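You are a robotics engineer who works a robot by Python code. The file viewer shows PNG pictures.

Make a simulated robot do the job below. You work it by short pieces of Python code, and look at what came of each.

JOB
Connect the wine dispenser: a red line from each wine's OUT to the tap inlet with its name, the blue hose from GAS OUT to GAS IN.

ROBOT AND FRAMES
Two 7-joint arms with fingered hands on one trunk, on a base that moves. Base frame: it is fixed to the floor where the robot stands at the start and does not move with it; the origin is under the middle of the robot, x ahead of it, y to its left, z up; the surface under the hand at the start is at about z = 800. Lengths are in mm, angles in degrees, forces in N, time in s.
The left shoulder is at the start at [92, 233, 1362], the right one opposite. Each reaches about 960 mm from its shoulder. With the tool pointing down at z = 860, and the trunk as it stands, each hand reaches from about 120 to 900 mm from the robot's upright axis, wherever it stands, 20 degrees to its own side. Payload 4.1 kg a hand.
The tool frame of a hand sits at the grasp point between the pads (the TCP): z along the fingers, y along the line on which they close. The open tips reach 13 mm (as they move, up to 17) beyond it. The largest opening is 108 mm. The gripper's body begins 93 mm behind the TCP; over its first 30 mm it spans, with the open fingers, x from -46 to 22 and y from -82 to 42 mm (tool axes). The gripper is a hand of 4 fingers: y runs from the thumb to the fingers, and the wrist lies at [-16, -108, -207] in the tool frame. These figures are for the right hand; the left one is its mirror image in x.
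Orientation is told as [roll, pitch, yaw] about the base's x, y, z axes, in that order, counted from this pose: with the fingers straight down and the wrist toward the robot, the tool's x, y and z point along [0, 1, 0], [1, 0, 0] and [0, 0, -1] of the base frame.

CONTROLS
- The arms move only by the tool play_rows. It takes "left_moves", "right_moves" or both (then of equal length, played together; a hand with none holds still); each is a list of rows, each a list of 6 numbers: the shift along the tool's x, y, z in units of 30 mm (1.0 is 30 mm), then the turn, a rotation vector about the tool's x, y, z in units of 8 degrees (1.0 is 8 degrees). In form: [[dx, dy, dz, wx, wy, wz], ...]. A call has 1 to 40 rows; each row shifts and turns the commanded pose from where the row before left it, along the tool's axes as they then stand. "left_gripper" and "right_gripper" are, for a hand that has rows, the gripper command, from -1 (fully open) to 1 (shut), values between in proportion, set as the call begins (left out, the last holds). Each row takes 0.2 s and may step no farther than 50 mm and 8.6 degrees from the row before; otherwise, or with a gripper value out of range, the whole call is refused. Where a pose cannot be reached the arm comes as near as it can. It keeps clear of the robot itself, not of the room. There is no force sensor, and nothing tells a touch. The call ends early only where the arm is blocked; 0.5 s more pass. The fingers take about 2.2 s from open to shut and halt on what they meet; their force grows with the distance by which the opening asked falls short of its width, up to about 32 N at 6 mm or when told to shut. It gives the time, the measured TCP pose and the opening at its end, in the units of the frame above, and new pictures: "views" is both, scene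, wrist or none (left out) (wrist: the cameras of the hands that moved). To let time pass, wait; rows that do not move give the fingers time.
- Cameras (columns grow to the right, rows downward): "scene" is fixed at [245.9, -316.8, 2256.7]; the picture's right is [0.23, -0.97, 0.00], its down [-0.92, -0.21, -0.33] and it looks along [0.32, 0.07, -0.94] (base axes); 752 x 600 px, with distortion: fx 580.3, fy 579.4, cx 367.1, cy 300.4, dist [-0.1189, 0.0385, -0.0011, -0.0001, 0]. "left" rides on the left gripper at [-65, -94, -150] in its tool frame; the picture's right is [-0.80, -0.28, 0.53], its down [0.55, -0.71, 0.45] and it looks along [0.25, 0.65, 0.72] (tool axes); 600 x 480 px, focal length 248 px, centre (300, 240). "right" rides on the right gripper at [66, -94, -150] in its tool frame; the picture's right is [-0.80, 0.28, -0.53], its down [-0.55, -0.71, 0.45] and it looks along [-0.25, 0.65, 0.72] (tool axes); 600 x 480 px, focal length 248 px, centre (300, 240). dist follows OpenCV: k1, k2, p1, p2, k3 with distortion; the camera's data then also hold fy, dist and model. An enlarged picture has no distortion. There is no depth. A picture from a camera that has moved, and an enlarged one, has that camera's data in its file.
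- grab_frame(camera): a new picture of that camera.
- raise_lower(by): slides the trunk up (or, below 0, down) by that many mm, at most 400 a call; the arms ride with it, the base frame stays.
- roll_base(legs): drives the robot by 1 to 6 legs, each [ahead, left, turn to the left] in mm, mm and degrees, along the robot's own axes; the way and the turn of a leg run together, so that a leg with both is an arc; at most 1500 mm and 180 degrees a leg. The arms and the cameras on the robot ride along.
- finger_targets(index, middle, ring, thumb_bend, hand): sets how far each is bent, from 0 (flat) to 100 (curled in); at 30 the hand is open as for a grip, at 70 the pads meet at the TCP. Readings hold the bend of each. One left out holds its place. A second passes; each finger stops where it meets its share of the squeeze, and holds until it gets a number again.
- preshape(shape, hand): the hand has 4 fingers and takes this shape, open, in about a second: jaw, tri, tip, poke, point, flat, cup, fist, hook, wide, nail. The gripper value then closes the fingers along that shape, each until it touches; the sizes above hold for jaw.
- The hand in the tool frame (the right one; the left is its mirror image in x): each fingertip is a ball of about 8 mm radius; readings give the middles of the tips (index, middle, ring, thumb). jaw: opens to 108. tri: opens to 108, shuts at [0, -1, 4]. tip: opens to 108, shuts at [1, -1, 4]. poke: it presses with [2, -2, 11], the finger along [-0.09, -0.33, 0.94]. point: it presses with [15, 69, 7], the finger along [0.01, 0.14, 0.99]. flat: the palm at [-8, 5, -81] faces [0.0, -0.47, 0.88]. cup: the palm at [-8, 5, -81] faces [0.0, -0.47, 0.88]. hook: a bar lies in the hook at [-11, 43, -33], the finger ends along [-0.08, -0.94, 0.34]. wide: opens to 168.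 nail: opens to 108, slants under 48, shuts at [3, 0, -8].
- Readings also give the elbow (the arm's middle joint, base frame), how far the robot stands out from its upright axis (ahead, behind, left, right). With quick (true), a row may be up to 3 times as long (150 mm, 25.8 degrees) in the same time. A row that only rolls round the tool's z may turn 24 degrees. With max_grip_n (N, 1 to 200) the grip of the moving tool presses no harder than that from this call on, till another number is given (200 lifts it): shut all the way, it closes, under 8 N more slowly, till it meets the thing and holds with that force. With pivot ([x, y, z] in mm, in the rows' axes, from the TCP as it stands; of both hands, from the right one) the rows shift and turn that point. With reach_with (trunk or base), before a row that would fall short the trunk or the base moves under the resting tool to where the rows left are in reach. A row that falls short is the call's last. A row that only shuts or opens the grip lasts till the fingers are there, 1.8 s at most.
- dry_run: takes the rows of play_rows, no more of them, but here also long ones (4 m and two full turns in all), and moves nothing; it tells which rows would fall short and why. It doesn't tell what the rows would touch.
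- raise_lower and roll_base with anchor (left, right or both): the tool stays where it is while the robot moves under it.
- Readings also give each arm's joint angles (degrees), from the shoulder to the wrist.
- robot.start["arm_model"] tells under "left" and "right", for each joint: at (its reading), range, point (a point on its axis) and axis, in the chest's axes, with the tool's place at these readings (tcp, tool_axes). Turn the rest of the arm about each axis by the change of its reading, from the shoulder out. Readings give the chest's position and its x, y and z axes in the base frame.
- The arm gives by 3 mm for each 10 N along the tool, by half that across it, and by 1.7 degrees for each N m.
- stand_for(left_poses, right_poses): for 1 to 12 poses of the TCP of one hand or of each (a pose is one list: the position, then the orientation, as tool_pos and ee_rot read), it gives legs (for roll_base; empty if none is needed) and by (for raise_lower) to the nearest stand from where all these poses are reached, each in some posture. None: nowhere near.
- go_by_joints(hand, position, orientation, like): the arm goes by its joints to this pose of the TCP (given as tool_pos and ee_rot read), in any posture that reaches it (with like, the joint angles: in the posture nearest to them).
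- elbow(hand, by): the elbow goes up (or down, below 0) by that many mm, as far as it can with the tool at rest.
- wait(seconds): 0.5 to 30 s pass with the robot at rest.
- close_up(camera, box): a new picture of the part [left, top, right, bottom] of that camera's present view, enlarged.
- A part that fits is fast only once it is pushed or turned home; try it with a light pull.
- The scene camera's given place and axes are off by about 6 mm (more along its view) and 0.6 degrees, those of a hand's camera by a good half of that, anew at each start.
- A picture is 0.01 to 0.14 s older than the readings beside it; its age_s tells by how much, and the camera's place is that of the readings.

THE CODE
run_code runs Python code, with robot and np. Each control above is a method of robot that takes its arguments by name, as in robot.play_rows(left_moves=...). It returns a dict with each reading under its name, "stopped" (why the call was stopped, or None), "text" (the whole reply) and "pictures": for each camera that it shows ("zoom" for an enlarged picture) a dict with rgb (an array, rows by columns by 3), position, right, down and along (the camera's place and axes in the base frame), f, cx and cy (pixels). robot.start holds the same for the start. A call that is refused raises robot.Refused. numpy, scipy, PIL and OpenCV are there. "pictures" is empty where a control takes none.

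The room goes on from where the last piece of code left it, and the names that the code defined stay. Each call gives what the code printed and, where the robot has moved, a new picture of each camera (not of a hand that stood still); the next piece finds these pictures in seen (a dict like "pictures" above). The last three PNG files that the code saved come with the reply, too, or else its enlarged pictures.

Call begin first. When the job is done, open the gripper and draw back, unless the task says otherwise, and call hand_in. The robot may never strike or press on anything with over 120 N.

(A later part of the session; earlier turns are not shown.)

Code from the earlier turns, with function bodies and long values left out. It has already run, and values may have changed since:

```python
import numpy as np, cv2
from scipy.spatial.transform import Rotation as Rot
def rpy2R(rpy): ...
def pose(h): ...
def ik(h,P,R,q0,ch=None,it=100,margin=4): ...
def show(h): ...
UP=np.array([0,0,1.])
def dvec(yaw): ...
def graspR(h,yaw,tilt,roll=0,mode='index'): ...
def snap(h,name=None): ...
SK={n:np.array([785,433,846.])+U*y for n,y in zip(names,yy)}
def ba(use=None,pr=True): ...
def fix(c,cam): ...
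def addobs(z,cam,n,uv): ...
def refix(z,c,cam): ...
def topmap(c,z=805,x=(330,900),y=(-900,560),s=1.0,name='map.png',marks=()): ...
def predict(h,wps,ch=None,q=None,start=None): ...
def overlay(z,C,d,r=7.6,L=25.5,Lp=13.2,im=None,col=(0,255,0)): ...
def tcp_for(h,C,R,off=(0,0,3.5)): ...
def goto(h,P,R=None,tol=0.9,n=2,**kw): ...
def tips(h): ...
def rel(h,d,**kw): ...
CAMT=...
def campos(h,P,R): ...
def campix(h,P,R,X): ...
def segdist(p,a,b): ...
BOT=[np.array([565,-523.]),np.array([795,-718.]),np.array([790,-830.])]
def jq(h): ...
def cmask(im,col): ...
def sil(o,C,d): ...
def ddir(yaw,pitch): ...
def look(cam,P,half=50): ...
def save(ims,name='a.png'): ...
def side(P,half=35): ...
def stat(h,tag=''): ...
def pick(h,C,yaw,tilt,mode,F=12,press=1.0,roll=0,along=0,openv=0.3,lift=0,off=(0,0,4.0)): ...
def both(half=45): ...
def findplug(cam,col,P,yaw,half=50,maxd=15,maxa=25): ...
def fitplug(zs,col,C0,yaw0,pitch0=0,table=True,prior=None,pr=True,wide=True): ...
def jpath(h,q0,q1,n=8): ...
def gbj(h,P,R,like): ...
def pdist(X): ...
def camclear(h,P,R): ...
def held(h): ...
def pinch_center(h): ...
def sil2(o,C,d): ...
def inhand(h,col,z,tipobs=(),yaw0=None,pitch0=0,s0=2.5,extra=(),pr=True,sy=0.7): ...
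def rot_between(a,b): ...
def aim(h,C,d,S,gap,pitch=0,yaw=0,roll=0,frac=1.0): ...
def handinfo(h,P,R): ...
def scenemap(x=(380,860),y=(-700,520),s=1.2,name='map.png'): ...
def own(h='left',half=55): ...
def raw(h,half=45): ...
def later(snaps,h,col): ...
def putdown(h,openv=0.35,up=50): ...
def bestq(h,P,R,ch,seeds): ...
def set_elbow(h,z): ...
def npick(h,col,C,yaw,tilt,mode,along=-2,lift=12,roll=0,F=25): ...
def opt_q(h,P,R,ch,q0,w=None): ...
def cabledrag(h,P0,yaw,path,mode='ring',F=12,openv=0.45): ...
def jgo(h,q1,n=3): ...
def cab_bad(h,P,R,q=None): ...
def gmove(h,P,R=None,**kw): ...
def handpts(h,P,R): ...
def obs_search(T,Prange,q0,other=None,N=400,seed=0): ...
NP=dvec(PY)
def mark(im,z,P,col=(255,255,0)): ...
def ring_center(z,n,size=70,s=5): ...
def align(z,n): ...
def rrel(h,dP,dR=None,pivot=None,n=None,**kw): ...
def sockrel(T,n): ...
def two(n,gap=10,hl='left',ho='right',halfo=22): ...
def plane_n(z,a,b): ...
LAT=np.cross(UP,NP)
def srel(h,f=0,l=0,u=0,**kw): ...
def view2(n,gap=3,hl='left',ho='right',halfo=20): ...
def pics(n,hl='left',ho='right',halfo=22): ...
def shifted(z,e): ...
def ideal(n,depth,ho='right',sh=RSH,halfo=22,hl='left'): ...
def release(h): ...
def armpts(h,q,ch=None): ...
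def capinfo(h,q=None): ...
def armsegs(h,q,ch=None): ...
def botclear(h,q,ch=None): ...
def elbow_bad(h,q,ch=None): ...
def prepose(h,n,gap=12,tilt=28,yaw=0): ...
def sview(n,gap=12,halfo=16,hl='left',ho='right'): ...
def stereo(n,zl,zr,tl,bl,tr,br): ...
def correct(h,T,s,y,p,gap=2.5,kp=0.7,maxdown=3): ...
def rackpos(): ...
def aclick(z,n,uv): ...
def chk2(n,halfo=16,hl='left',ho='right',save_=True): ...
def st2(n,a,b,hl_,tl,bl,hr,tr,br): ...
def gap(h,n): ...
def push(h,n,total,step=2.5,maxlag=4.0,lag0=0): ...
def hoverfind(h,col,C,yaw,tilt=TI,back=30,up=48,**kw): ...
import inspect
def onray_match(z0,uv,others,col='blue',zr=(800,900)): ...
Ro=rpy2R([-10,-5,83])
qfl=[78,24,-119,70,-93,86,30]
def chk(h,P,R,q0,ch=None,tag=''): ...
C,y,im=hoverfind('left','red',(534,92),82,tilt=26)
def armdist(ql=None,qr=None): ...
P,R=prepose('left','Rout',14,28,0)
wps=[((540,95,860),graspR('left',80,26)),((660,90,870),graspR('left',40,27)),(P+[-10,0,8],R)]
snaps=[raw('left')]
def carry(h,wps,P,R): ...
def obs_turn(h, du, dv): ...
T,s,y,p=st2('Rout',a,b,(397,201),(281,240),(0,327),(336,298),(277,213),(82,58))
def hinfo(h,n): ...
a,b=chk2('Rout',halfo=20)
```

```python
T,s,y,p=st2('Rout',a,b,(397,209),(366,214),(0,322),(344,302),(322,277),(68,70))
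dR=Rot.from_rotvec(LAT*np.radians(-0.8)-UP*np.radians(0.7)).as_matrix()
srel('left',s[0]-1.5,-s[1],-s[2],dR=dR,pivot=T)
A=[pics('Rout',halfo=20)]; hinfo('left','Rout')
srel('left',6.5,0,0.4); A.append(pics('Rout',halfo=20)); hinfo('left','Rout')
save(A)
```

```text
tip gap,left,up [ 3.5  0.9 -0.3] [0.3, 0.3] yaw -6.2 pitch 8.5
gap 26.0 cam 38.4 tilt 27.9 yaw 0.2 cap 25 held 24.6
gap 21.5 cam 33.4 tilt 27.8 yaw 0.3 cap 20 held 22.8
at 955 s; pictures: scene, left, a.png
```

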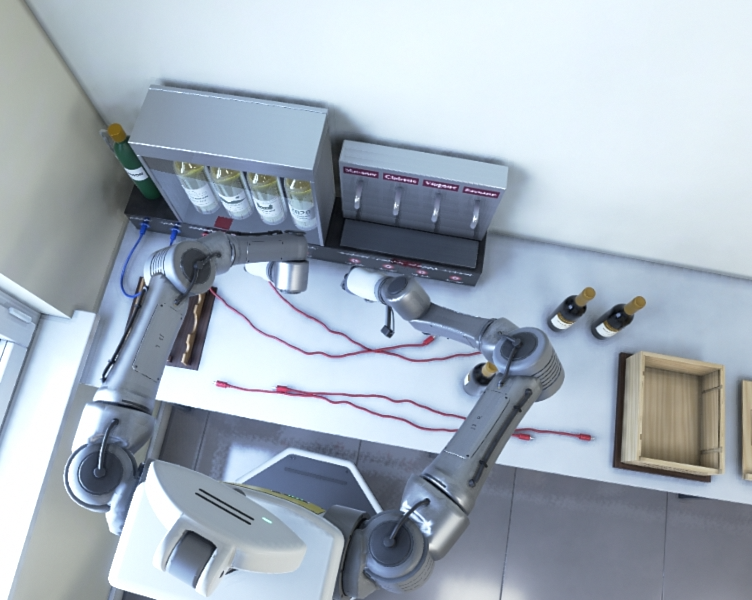

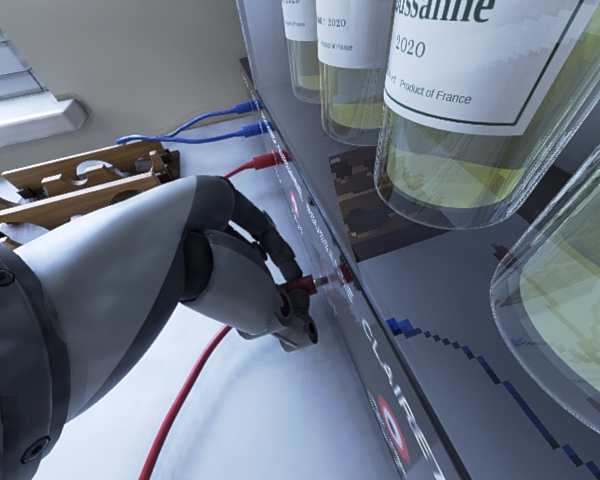

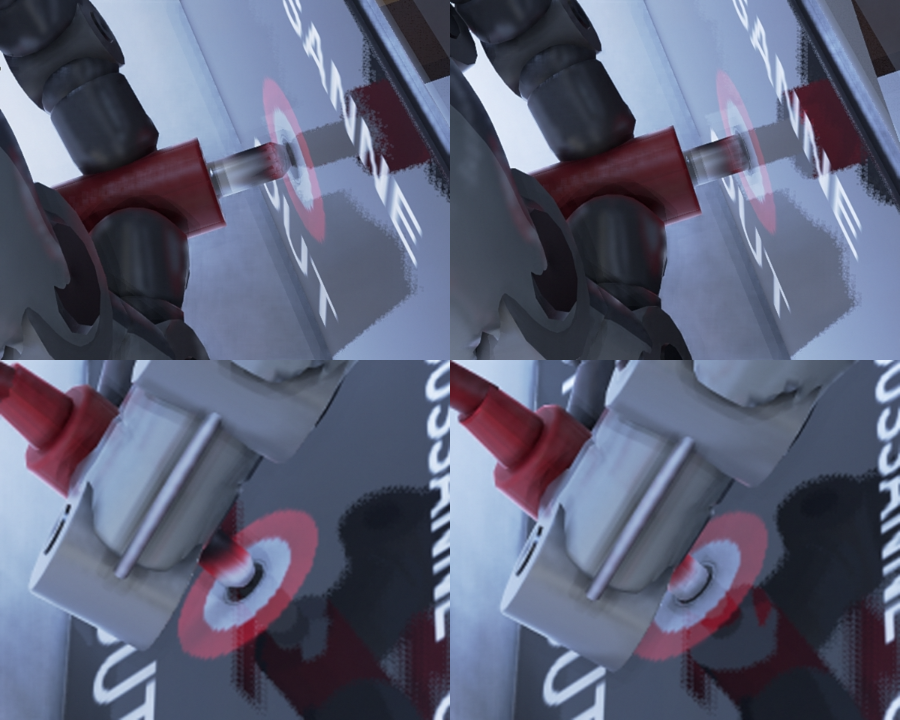

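```python
srel('left',0.5,-1.5,3.0); hinfo('left','Rout'); A=[pics('Rout',halfo=20)]
lag=push('left','Rout',13,step=2.5,maxlag=4.5)
A.append(pics('Rout',halfo=20)); hinfo('left','Rout')
save(A)
```

```text
gap 21.0 cam 32.9 tilt 27.8 yaw 0.3 cap 20 held 22.4
push (gap,lag) [(19.5, 1.0), (18.4, 2.4), (17.2, 3.7), (13.5, 2.5), (11.3, 2.8), (11.2, 3.2)] held 23.7
gap 11.2 cam 23.1 tilt 27.8 yaw 0.3 cap 10 held 23.7
at 960 s; pictures: scene, left, a.png
```

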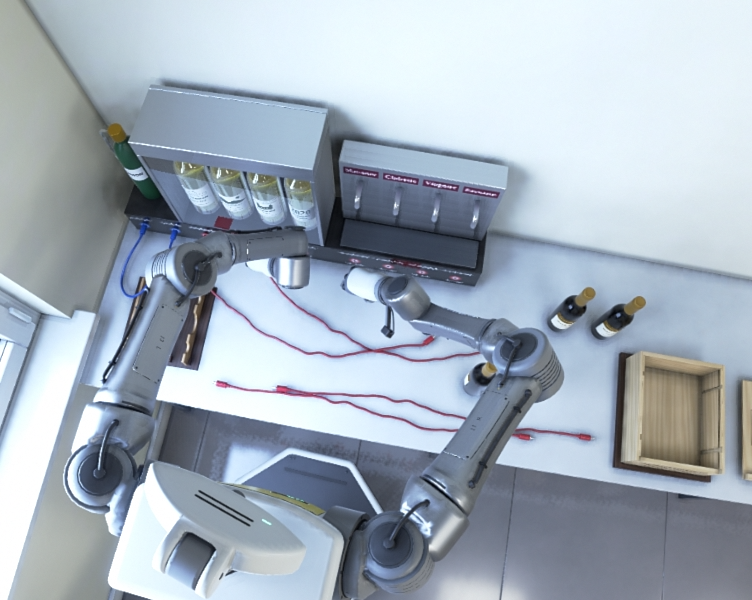

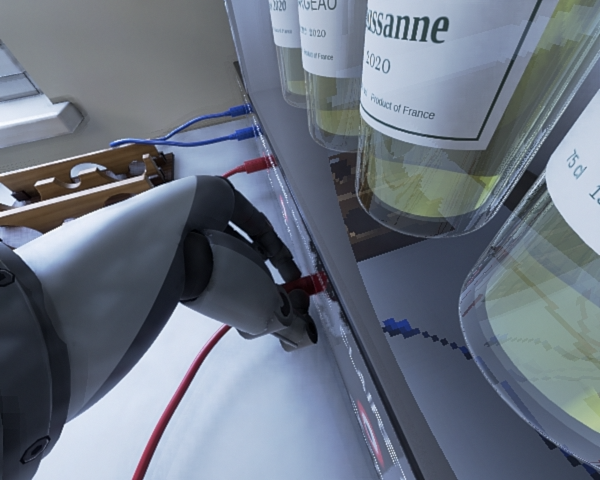

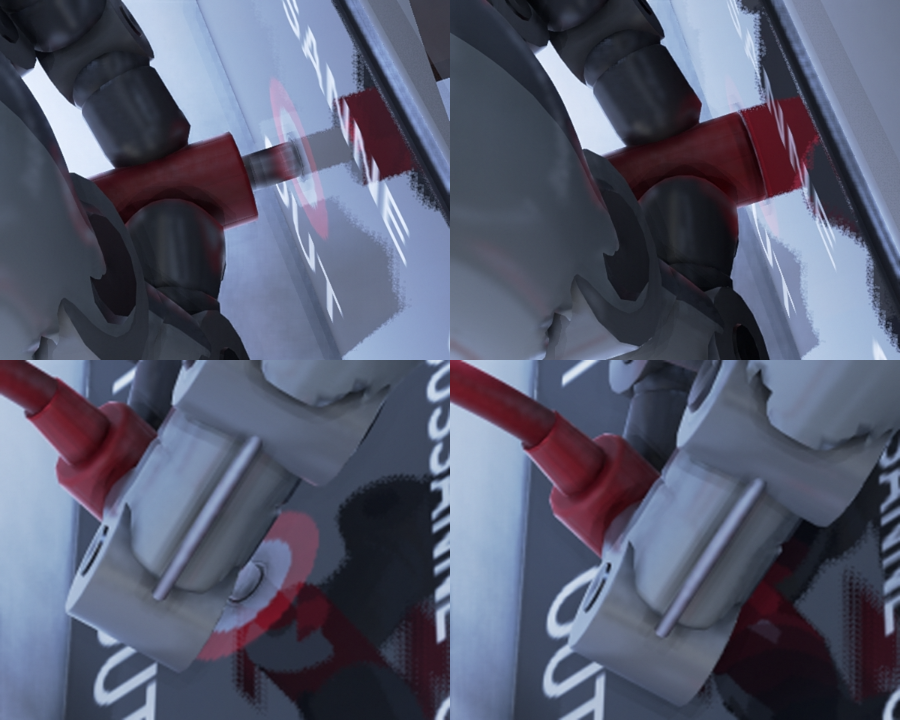

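```python
def finish(h,n,ho,extra=2.0,back=4.5,halfo=30):
    srel(h,extra); hinfo(h,n)
    A=[look(h,SK[n]-NP*5,35)['rgb']]
    srel(h,-back); print(gap(h,n))
    release(h)
    A.append(look(ho,SK[n]-NP*8,halfo)['rgb'])
    save(A)
finish('left','Rout','right')
```

```text
gap 12.3 cam 23.8 tilt 27.7 yaw 0.4 cap 8 held 23.7
12.691403298237848
at 967 s; pictures: scene, left, a.png
```

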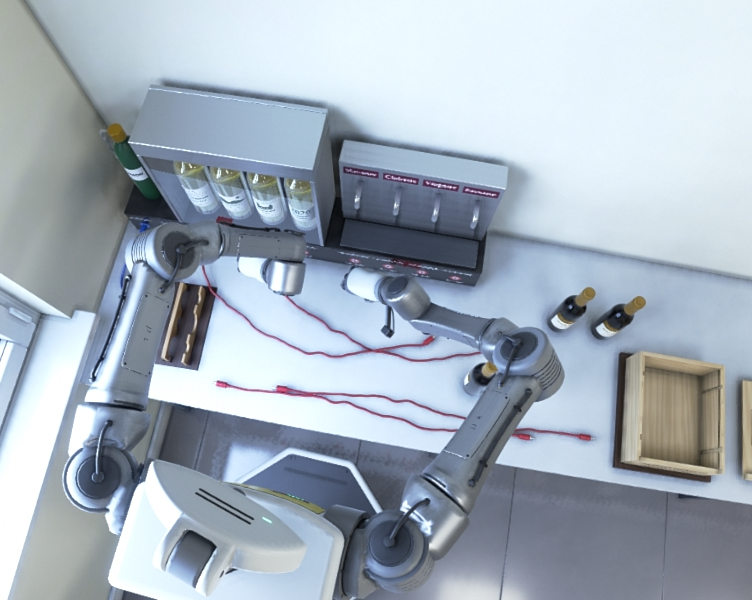

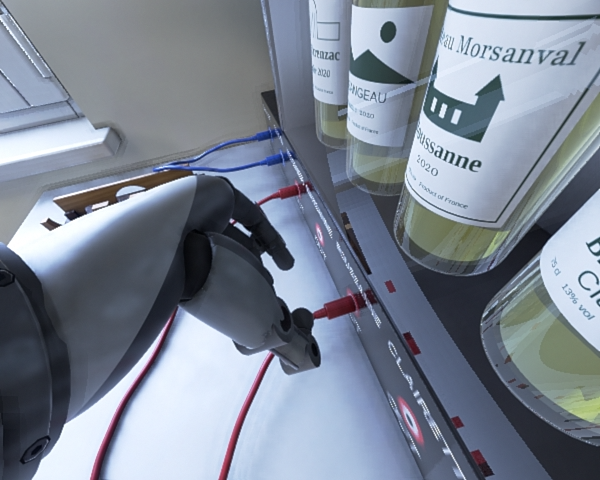

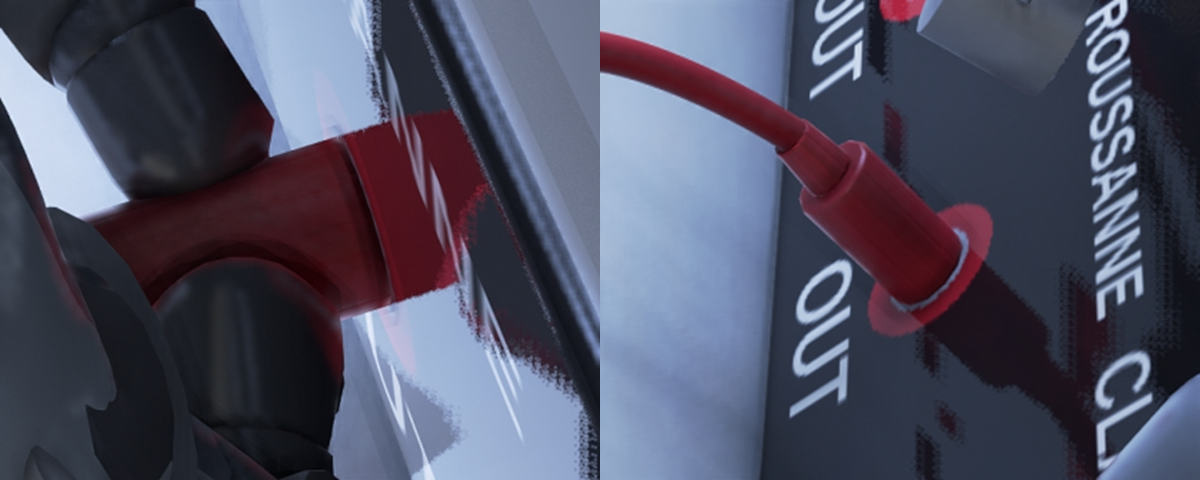

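```python
predict('left',[((620,80,920),graspR('left',45,26)),((420,65,858),graspR('left',88,25)),((420,95,802),None),((440,120,950),None),((620,150,930),graspR('left',45,26)),prepose('left','Mout',24,28,0)])
gmove('left',(620,80,920),graspR('left',45,26))
C,y,im=hoverfind('left','red',(420,95),88,tilt=26); save([im])
```

```text
pred [620.  80. 920.] e 0.000 q [  88.   30. -119.   80.  -87.   89.   30.] elb [ 543.  149. 1334.] wr [ 622.  -71. 1099.]
  pred [420.  65. 858.] e 0.000 q [  74.   35. -116.   94.  -74.   78.   72.] elb [ 517.  210. 1256.] wr [ 525.  -41. 1039.]
  pred [420.  95. 802.] e 0.000 q [  68.   35. -118.   87.  -77.   75.   67.] elb [ 504.  218. 1222.] wr [525. -11. 983.]
  pred [440. 120. 950.] e 0.000 q [  82.   48. -115.  104.  -72.   83.   68.] elb [ 501.  270. 1338.] wr [ 545.   14. 1131.]
  pred [620. 150. 930.] e 0.000 q [  87.   39. -119.   85.  -92.   87.   27.] elb [ 529.  207. 1350.] wr [ 622.   -1. 1109.]
  pred [751.1 156.1 835. ] e 0.000 q [  82.   32. -127.   72. -121.   63.    1.] elb [ 534.  179. 1297.] wr [ 640.   48. 1010.]
left at [621.7  78.2 920.7] err [ 1.7 -1.8  0.7] w 36.0 q [  88.   30. -118.   82.  -88.   88.   30.] elb [541.1, 148.3, 1336.7] bot 441 t 969.6
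left at [418.9  65.  854.6] err [-0.1 -0.  -1.7] w 36.0 q [  74.   35. -117.   95.  -74.   77.   73.] elb [516.8, 206.3, 1259.8] bot 458 t 973.9
fit [420.2  95.8 808.3] yaw 91.1 pitch 0.0 inl 0.60
at 974 s; pictures: scene, left, a.png
```

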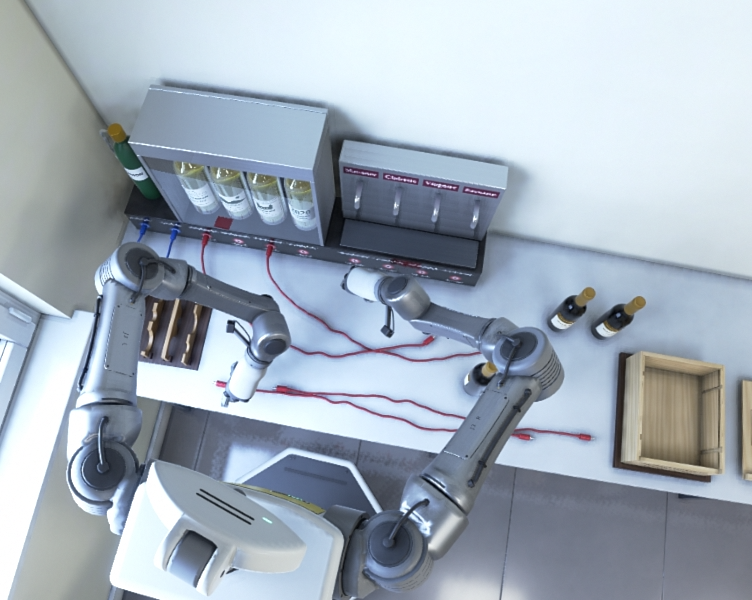

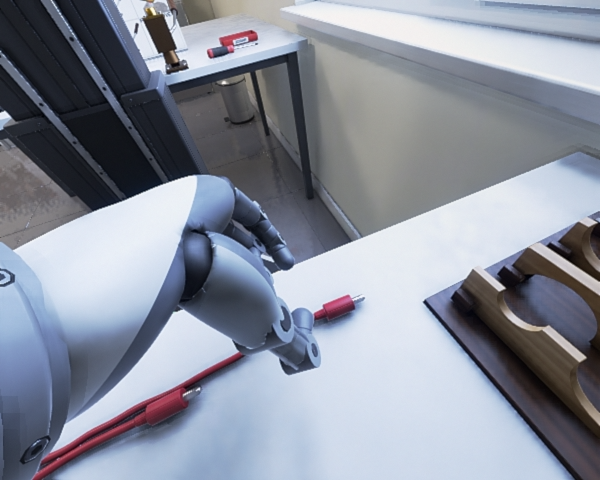

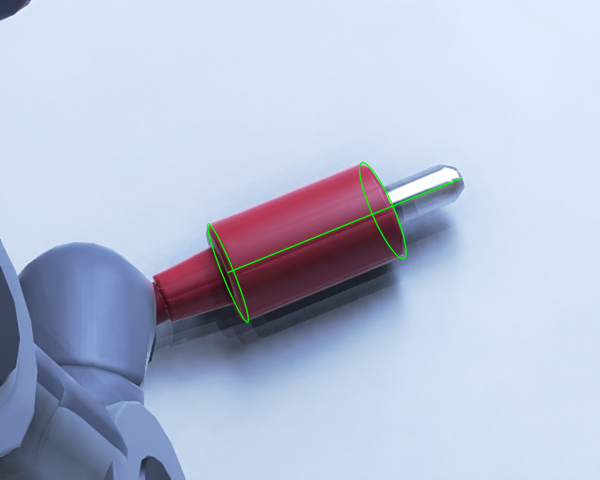

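```python
npick('left','red',C,y,29,'index',along=-4)
snaps=[raw('left')]
P,R=prepose('left','Mout',14,28,1.5)
wps=[((430,105,900),graspR('left',88,32)),((560,135,915),graspR('left',60,30)),((680,160,890),graspR('left',20,29)),(P+[-10,0,8],R)]
carry('left',wps,P,R)
a,b=chk2('Mout',halfo=19)
A=[];_=later(snaps,'left','red'); hinfo('left','Mout')
```

```text
left at [420.1  95.8 836.6] err [-0.1  0.7  0.5] w 36.0 q [  72.   36. -118.   91.  -74.   77.   73.] elb [512.9, 219.2, 1242.8] bot 477 t 974.8
left at [421.4  93.3 807.9] err [ 1.2 -1.8  0.8] ang 0.1 w 36.0 q [  70.   34. -119.   87.  -75.   76.   71.] elb [504.2, 212.6, 1224.3] t 976.8
closed t 980.0 pos [421.4  93.6 801.2] w 12.2 idx [-3.7 12.  -7.2] mid [  9.7  -4.2 -60. ] thb [ -1.  -14.   -9.7] bend [73.0, 99.0, 100.0, 30.0]
held 26.7
left at [431.8 104.2 901.2] err [ 1.8 -0.8  1.2] w 9.8 q [  78.   38. -118.   96.  -74.   82.   75.] elb [516.8, 221.5, 1289.9] bot 483 t 983.3
held 25.8
left at [560.2 136.8 913.7] err [ 0.2  1.8 -1.3] w 10.2 q [  84.   37. -120.   88.  -85.   88.   45.] elb [526.8, 194.6, 1329.6] bot 489 t 985.7
held 25.8
left at [680.3 159.1 890.3] err [ 0.3 -0.9  0.3] w 9.9 q [  87.   35. -126.   83. -109.   76.   17.] elb [530.4, 183.2, 1342.9] bot 522 t 988.0
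held 24.0
left at [752.6 156.2 840.6] err [ 1.5 -0.3 -2.4] w 10.5 q [  80.   32. -125.   71. -121.   64.    1.] elb [530.9, 180.0, 1302.8] bot 544 t 989.4
held 23.1
left at [760.  157.3 836.1] err [-1.1  0.8  1.1] ang 0.5 w 9.5 q [  79.   31. -124.   68. -120.   64.   -2.] elb [529.6, 177.1, 1295.9] t 991.7
held 26.7 t 981.9 inhand cost 3.9 yaw 92.5 pitch -5.8 C_tool [-5.2 -0.4 -5.5] reltilt 34.9 relyaw 1.4 pinch s -4.8 tip [419.8 122.  816.6]
held 25.8 t 983.3 inhand cost 4.7 yaw 87.9 pitch 2.1 C_tool [-4.6 -0.6 -3.6] reltilt 29.9 relyaw -0.2 pinch s -4.9 tip [433.4 132.2 907.7]
held 25.8 t 985.7 inhand cost 5.1 yaw 60.0 pitch 3.6 C_tool [-4.8 -0.5 -3. ] reltilt 26.3 relyaw -0.1 pinch s -5.1 tip [574.9 161.3 920.4]
held 24.0 t 988.0 inhand cost 4.3 yaw 26.1 pitch -3.7 C_tool [-4.6 -0.9 -4.5] reltilt 32.5 relyaw 5.9 pinch s -3.9 tip [705.7 170.4 894.8]
held 23.1 t 989.4 inhand cost 4.6 yaw 0.6 pitch 5.1 C_tool [-4.7 -0.8 -4.8] reltilt 23.1 relyaw -0.8 pinch s -3.8 tip [780.4 155.7 849.4]
gap 40.7 cam 54.2 tilt 27.6 yaw -1.0 cap 39 held 23.6
at 992 s; pictures: scene, left, a.png
```

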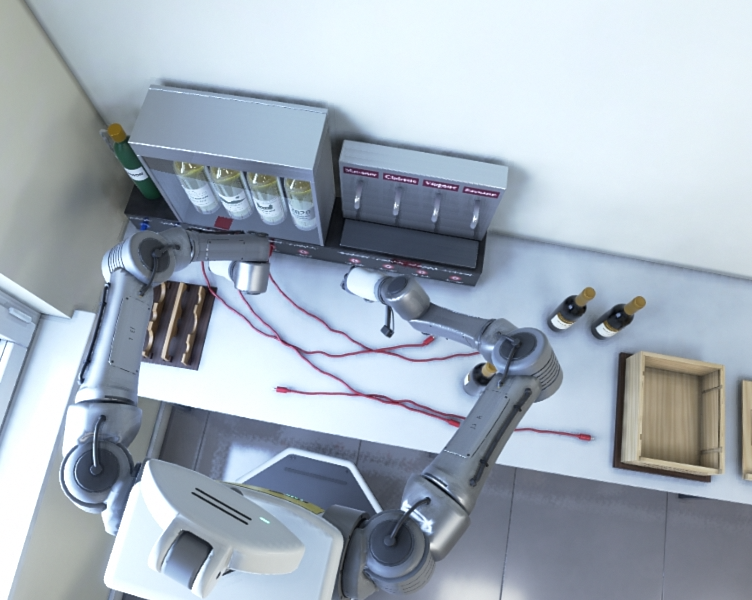

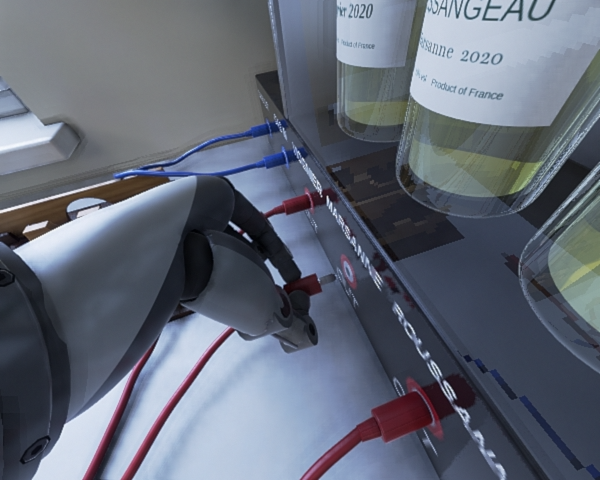

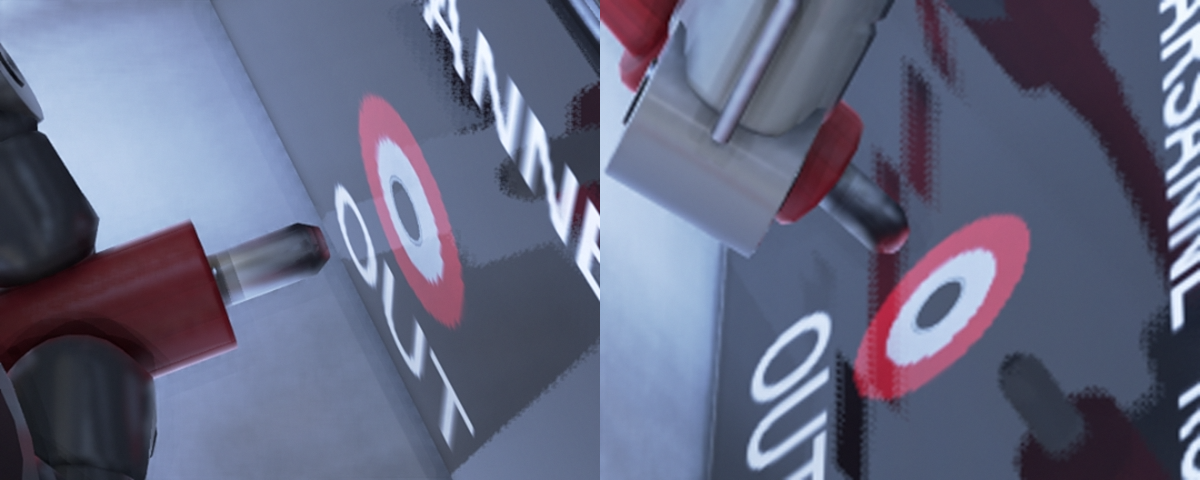

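```python
T,s,y,p=st2('Mout',a,b,(406,210),(325,245),(0,354),(340,305),(296,240),(40,12))
correct('left',T,s,0,-1,gap=2.5)
a,b=chk2('Mout',halfo=19); hinfo('left','Mout')
```

```text
tip gap,left,up [11.1 -2.2  2.3] [0.2, 0.2] yaw -4.8 pitch 7.9
gap 31.5 cam 47.2 tilt 28.4 yaw -1.0 cap 33 held 23.6
at 993 s; pictures: scene, left, a.png
```

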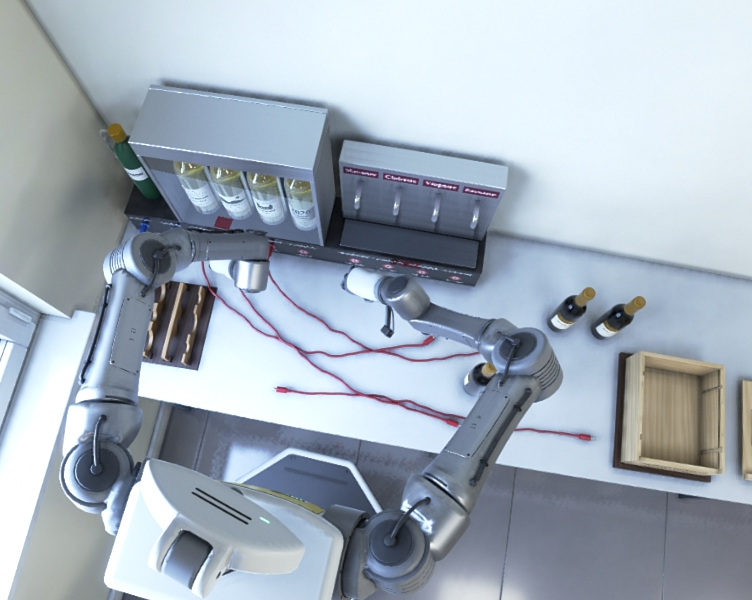

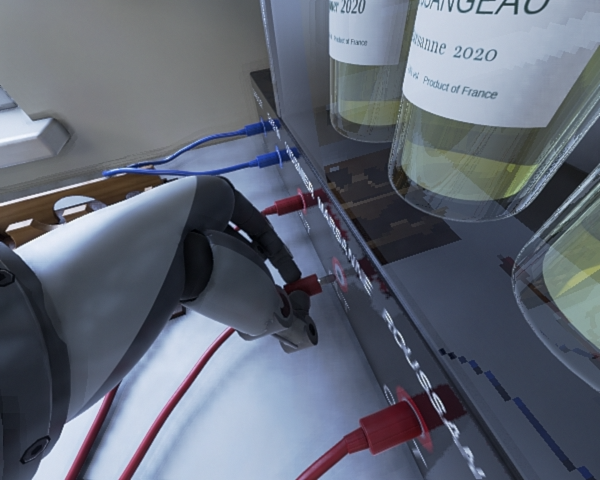

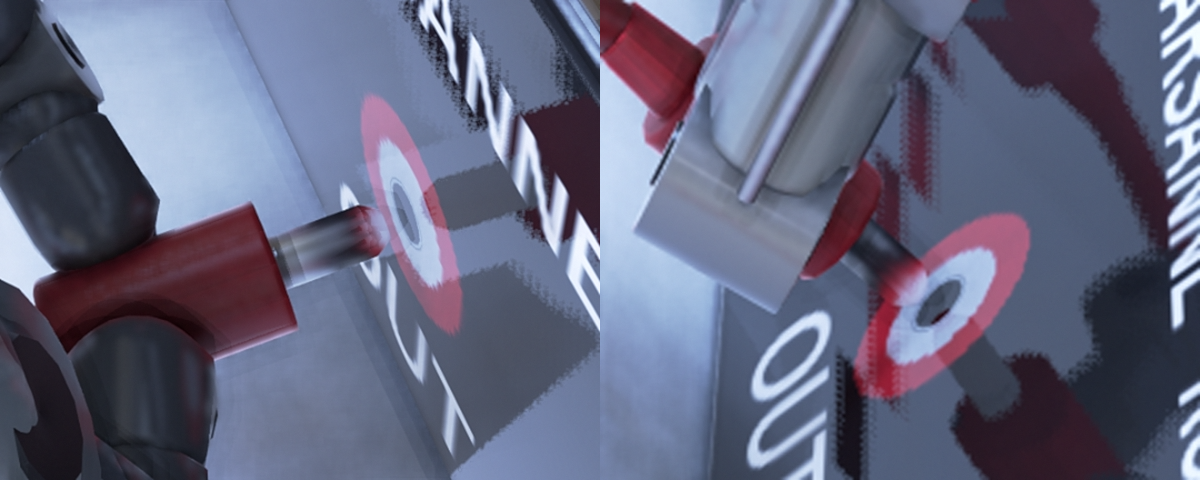

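```python
T,s,y,p=st2('Mout',a,b,(406,213),(385,228),(0,351),(340,303),(314,289),(20,35))
def feed(h,n,ho,s,y,p,halfo=20):
    srel(h,s[0]-1.5,-s[1],-s[2]); A=[pics(n,hl=h,ho=ho,halfo=halfo)]
    srel(h,6.5,0,0); A.append(pics(n,hl=h,ho=ho,halfo=halfo)); hinfo(h,n)
    save(A)
feed('left','Mout','right',s,y,p)
```

```text
tip gap,left,up [ 3.   0.  -1.3] [0.5, 0.5] yaw -5.9 pitch 9.1
gap 25.0 cam 40.6 tilt 28.4 yaw -0.9 cap 27 held 22.5
at 997 s; pictures: scene, left, a.png
```

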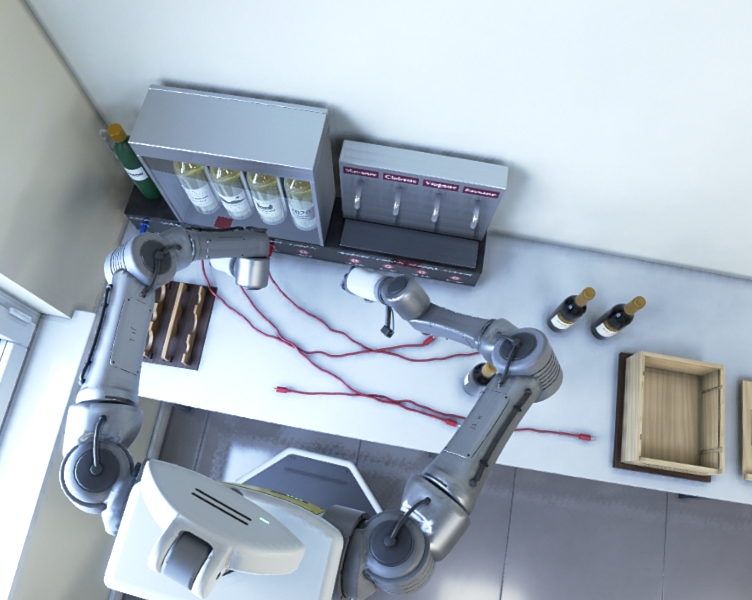

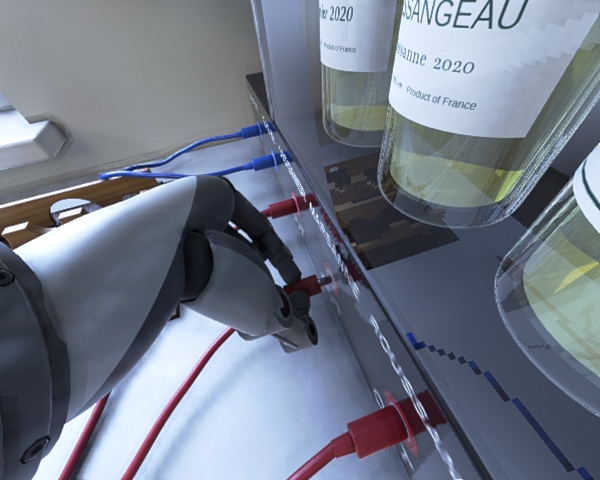

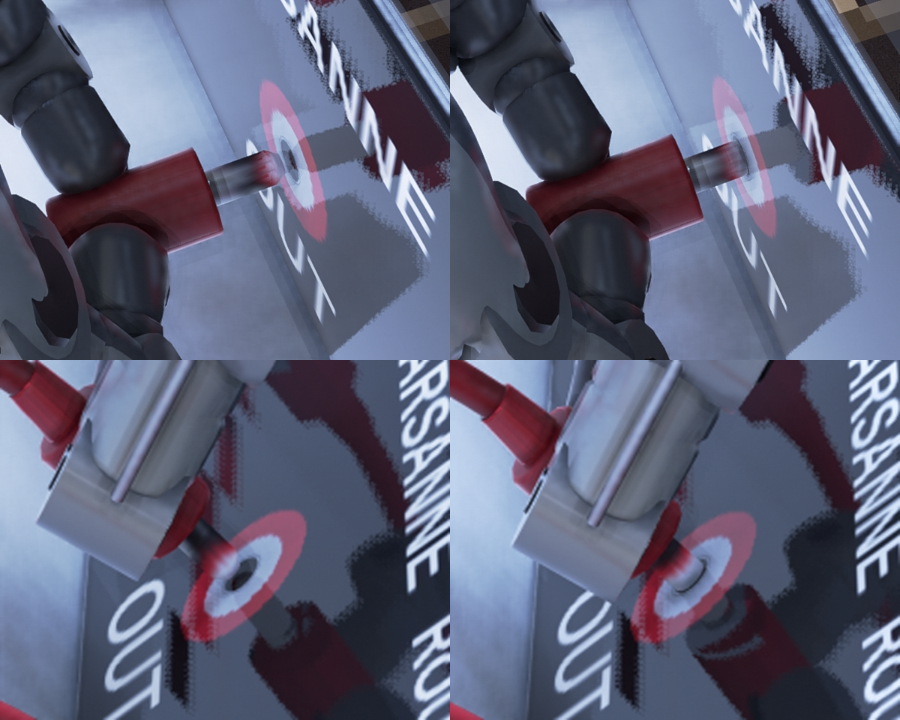

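```python
srel('left',0.5,-1.5,3.2); hinfo('left','Mout'); A=[pics('Mout',halfo=20)]
lag=push('left','Mout',14,step=2.5,maxlag=4.8)
A.append(pics('Mout',halfo=20)); hinfo('left','Mout')
save(A)
```

```text
gap 24.1 cam 39.7 tilt 28.4 yaw -0.9 cap 25 held 23.2
push (gap,lag) [(21.4, -0.2), (19.2, 0.1), (19.7, 3.0), (16.0, 1.9), (14.3, 2.7), (14.2, 4.1)] held 21.6
gap 14.2 cam 29.8 tilt 28.4 yaw -0.9 cap 17 held 21.6
at 1002 s; pictures: scene, left, a.png
```

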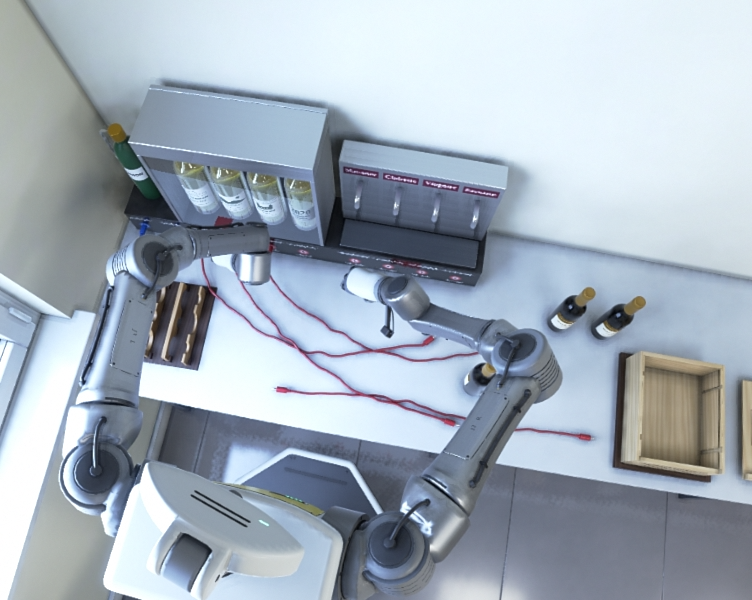

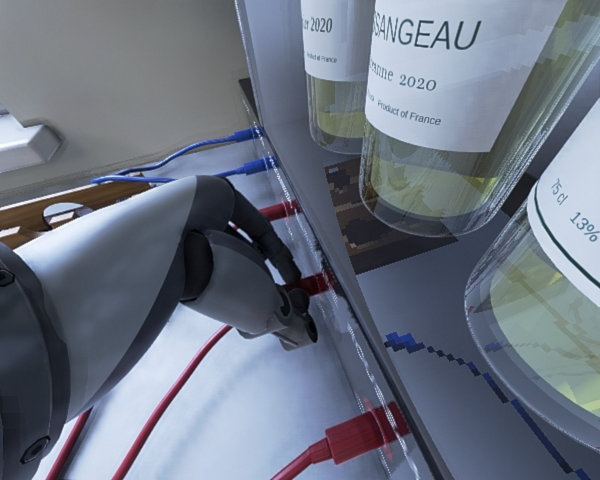

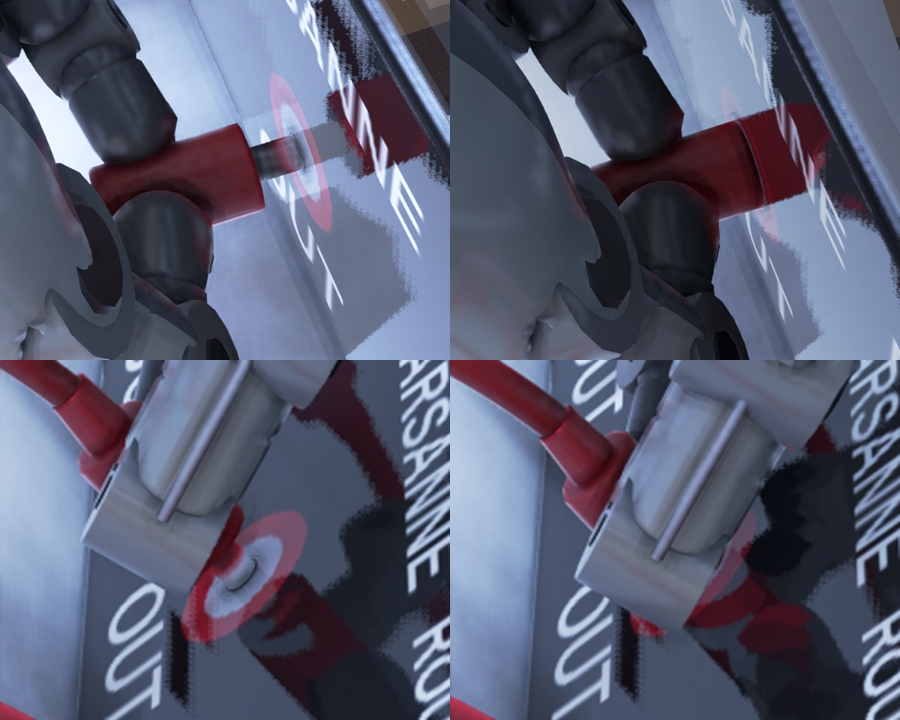

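```python
finish('left','Mout','right',extra=1.0,back=4.5)
gmove('left',(660,150,930),graspR('left',30,28))
z=scenemap(x=(360,860),y=(-880,250),s=1.3)
```

```text
gap 14.1 cam 29.7 tilt 28.4 yaw -0.9 cap 16 held 21.6
14.225229577608594
left at [659.6 148.6 928.6] err [-0.4 -1.4 -1.4] w 34.0 q [  87.   38. -119.   86. -104.   85.   20.] elb [532.3, 200.1, 1359.6] bot 510 t 1010.8
at 1011 s; pictures: scene, left, a.png, map.png
```

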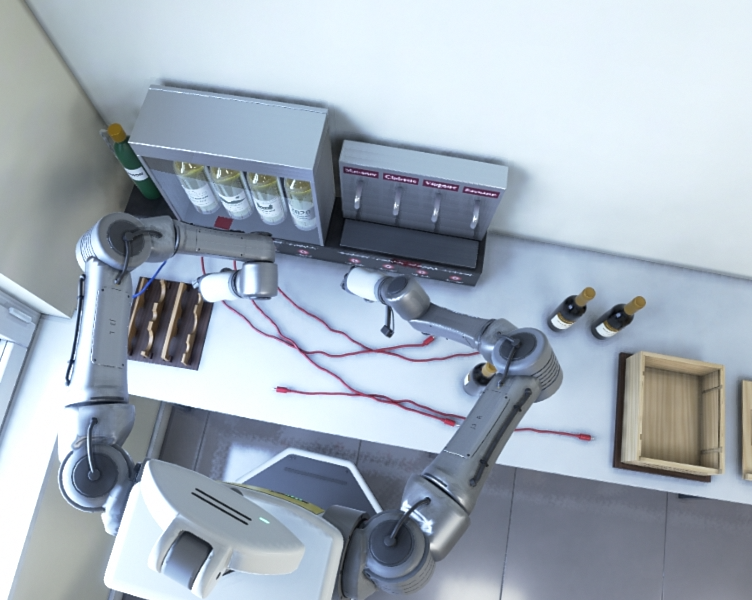

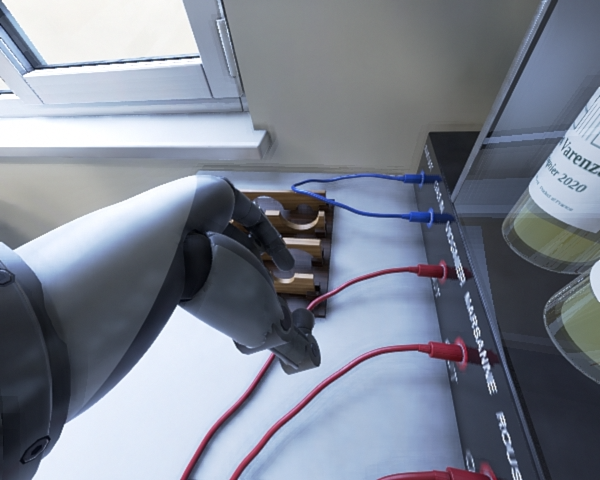

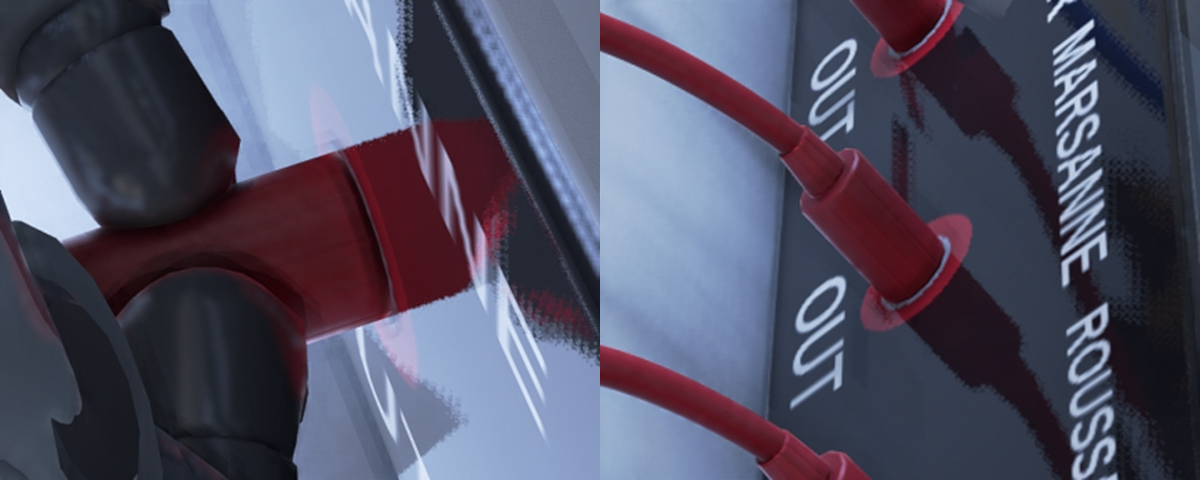

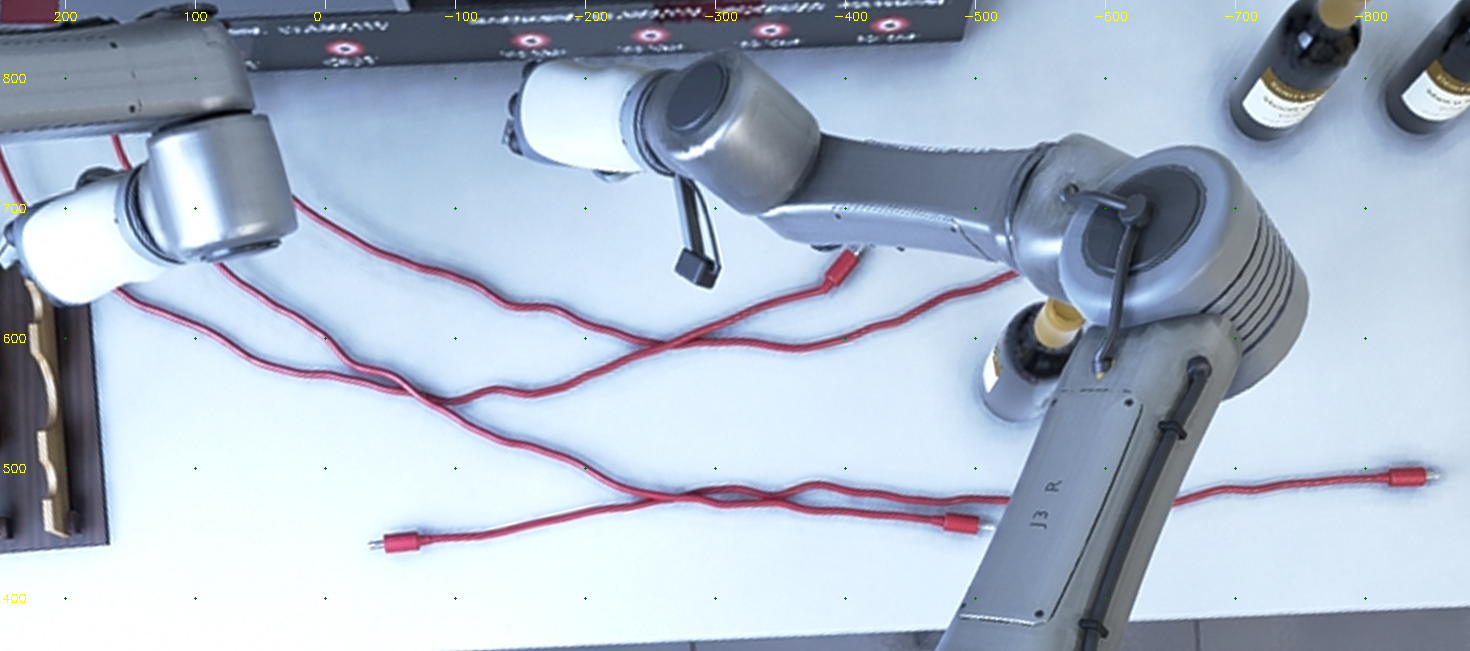

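```python
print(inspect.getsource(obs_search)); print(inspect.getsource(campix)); print(BOT)
show('right')
P,R=prepose('left','Cout',-13,28,1.5); ql=opt_q('left',P,R,None,qfl)[1]
Pr,Rr=pose('right')
rng=np.random.default_rng(0); res=[]
T=SK['Cout']-NP*8
for i in range(500):
    Pp=np.array([rng.uniform(690,750),rng.uniform(-330,-220),rng.uniform(870,950)]); rp=[rng.uniform(-25,10),rng.uniform(-25,15),rng.uniform(70,115)]; Rp=rpy2R(rp)
    uv=campix('right',Pp,Rp,T)
    uv=np.ravel(uv)
    if not (30<uv[0]<570 and 20<uv[1]<460 and (uv[0]+uv[1]<490 or uv[1]<140)): continue
    q,e=ik('right',Pp,Rp,np.array([90,50,-130,90,-5,10,70.]),it=30)
    if e>3e-3: continue
    cam=Pp+Rp@CAMT['right'][0]; v=cam-T
    ang=np.degrees(np.arctan2(-v@NP,abs(v@LAT))); el=np.degrees(np.arctan2(v[2],np.hypot(v[0],v[1])))
    res.append((botclear('right',q),armdist(ql,q),ang,el,np.linalg.norm(v),capinfo('right',q)[1],Pp.round(),np.round(rp),q.round(),uv.round()))
good=[r for r in res if r[0]>92 and r[1]>150 and r[5]>20]
good.sort(key=lambda r:r[2]+0.5*r[3])
print(len(res),len(good))
for r in good[:8]: print(np.round(r[:6]),*r[6:])
```

```text
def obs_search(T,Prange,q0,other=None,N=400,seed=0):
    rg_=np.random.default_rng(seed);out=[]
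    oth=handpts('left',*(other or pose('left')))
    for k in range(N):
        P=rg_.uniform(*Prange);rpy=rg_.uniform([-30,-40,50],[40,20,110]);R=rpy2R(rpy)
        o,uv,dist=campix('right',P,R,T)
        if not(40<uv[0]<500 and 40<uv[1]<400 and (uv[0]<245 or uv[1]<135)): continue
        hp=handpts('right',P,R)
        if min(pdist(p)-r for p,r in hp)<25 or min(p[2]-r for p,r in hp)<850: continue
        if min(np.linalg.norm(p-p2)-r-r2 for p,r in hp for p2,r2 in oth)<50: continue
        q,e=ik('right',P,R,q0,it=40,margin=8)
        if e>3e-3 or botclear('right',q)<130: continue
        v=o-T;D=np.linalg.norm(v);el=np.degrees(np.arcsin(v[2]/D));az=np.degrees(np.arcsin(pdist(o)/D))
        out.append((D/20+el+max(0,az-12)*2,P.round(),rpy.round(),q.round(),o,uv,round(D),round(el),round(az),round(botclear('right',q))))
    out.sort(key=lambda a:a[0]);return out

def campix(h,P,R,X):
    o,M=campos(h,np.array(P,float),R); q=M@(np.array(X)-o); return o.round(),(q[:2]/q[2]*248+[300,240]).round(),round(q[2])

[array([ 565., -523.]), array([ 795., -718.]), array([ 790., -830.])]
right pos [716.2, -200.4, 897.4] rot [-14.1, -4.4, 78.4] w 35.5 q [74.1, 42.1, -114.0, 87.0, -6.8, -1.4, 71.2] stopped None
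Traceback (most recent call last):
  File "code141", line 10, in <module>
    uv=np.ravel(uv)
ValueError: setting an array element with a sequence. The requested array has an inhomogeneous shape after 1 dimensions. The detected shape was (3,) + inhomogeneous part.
at 1011 s; pictures: none, as the robot has not moved
```

```python
res=[]
for i in range(1500):
    Pp=np.array([rng.uniform(690,760),rng.uniform(-330,-220),rng.uniform(870,950)]); rp=[rng.uniform(-25,10),rng.uniform(-30,15),rng.uniform(65,115)]; Rp=rpy2R(rp)
    uv=campix('right',Pp,Rp,T)[1]
    if not (30<uv[0]<570 and 20<uv[1]<460 and (uv[0]+uv[1]<490 or uv[1]<140)): continue
    hp=handpts('right',Pp,Rp)
    if min(pdist(p)-r for p,r in hp)<20 or min(p[2]-r for p,r in hp)<850: continue
    q,e=ik('right',Pp,Rp,np.array([90,50,-130,90,-5,10,70.]),it=30)
    if e>3e-3: continue
    cam=Pp+Rp@CAMT['right'][0]; v=cam-T
    ang=np.degrees(np.arctan2(-v@NP,abs(v@LAT))); el=np.degrees(np.arctan2(v[2],np.hypot(v[0],v[1])))
    res.append((botclear('right',q),armdist(ql,q),ang,el,np.linalg.norm(v),capinfo('right',q)[1],Pp.round(),np.round(rp),q.round(),uv.round()))
good=[r for r in res if r[0]>92 and r[1]>150 and r[5]>20]
good.sort(key=lambda r:r[2]+0.5*r[3])
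print(len(res),len(good))
for r in good[:8]: print(np.round(r[:6]),*r[6:])
```

```text
251 59
[ 97. 208.  24.  27. 451. 115.] [ 753. -306.  911.] [-10.  -3.  84.] [  76.   48. -118.   74.   -1.   23.   63.] [320. 168.]
[ 98. 205.  23.  29. 492. 129.] [ 734. -324.  945.] [  7. -11.  71.] [  76.   52. -118.   75.    9.   34.   71.] [291. 190.]
[ 94. 228.  26.  24. 438. 124.] [ 751. -327.  881.] [-13.   7.  81.] [  79.   45. -126.   77.   -3.   13.   67.] [353. 124.]
[111. 209.  25.  29. 459. 117.] [ 749. -315.  924.] [-6. -1. 78.] [  80.   48. -123.   77.    2.   22.   69.] [311. 159.]
[165. 210.  24.  33. 459.  85.] [ 751. -322.  936.] [-6. 10. 83.] [  91.   42. -137.   76.    2.   24.   74.] [341. 144.]
[ 98. 214.  28.  26. 415. 128.] [ 744. -310.  875.] [-6.  5. 70.] [  81.   42. -129.   77.    4.   12.   76.] [330. 108.]
[126. 218.  28.  28. 438. 121.] [ 759. -330.  910.] [-19.  12.  78.] [  88.   44. -134.   83.   -4.    4.   72.] [345. 108.]
[145. 206.  27.  30. 455. 113.] [ 760. -319.  940.] [-22.  12.  87.] [  90.   46. -132.   85.   -8.    7.   67.] [343. 145.]
at 1011 s; pictures: none, as the robot has not moved
```

```python
gmove('right',(725,-215,930),rpy2R([-10,3,80]),minbot=85)
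set_elbow('right',1375)
gmove('right',(748,-312,915),rpy2R([-9,4,80]),minbot=92)
gmove('left',(560,50,920),graspR('left',60,27))
C,y,im=hoverfind('left','red',(442,-58),92,tilt=27); save([im,look('right',SK['Cout']-NP*8,30)['rgb']]); print(armdist())
```

```text
right at [ 724.1 -213.4  928.6] err [-0.9  1.6 -1.4] w 35.5 q [  88.   39. -128.   86.   -0.    6.   77.] elb [524.8, -503.7, 1366.3] bot 165 t 1012.2
elbow [524.8, -503.7, 1366.3] [  88.   39. -128.   86.   -0.    6.   77.]
right at [ 748.4 -314.7  916.2] err [ 0.4 -2.7  1.2] w 35.5 q [  84.   46. -127.   79.   -1.   16.   70.] elb [504.9, -554.5, 1356.7] bot 122 t 1014.8
left at [560.6  51.4 917.1] err [ 0.6  1.4 -2.9] w 34.0 q [  81.   30. -111.   82.  -84.   94.   47.] elb [536.6, 158.4, 1304.3] bot 415 t 1017.9
left at [442.3 -87.8 856.2] err [-0.7  0.2 -0.1] w 34.0 q [  70.   16. -104.   74.  -71.   87.   79.] elb [514.8, 94.4, 1202.8] bot 309 t 1021.3
fit [442.2 -57.9 808.3] yaw 96.2 pitch 0.0 inl 0.60
210.42751589549843
at 1021 s; pictures: scene, right, left, a.png
```

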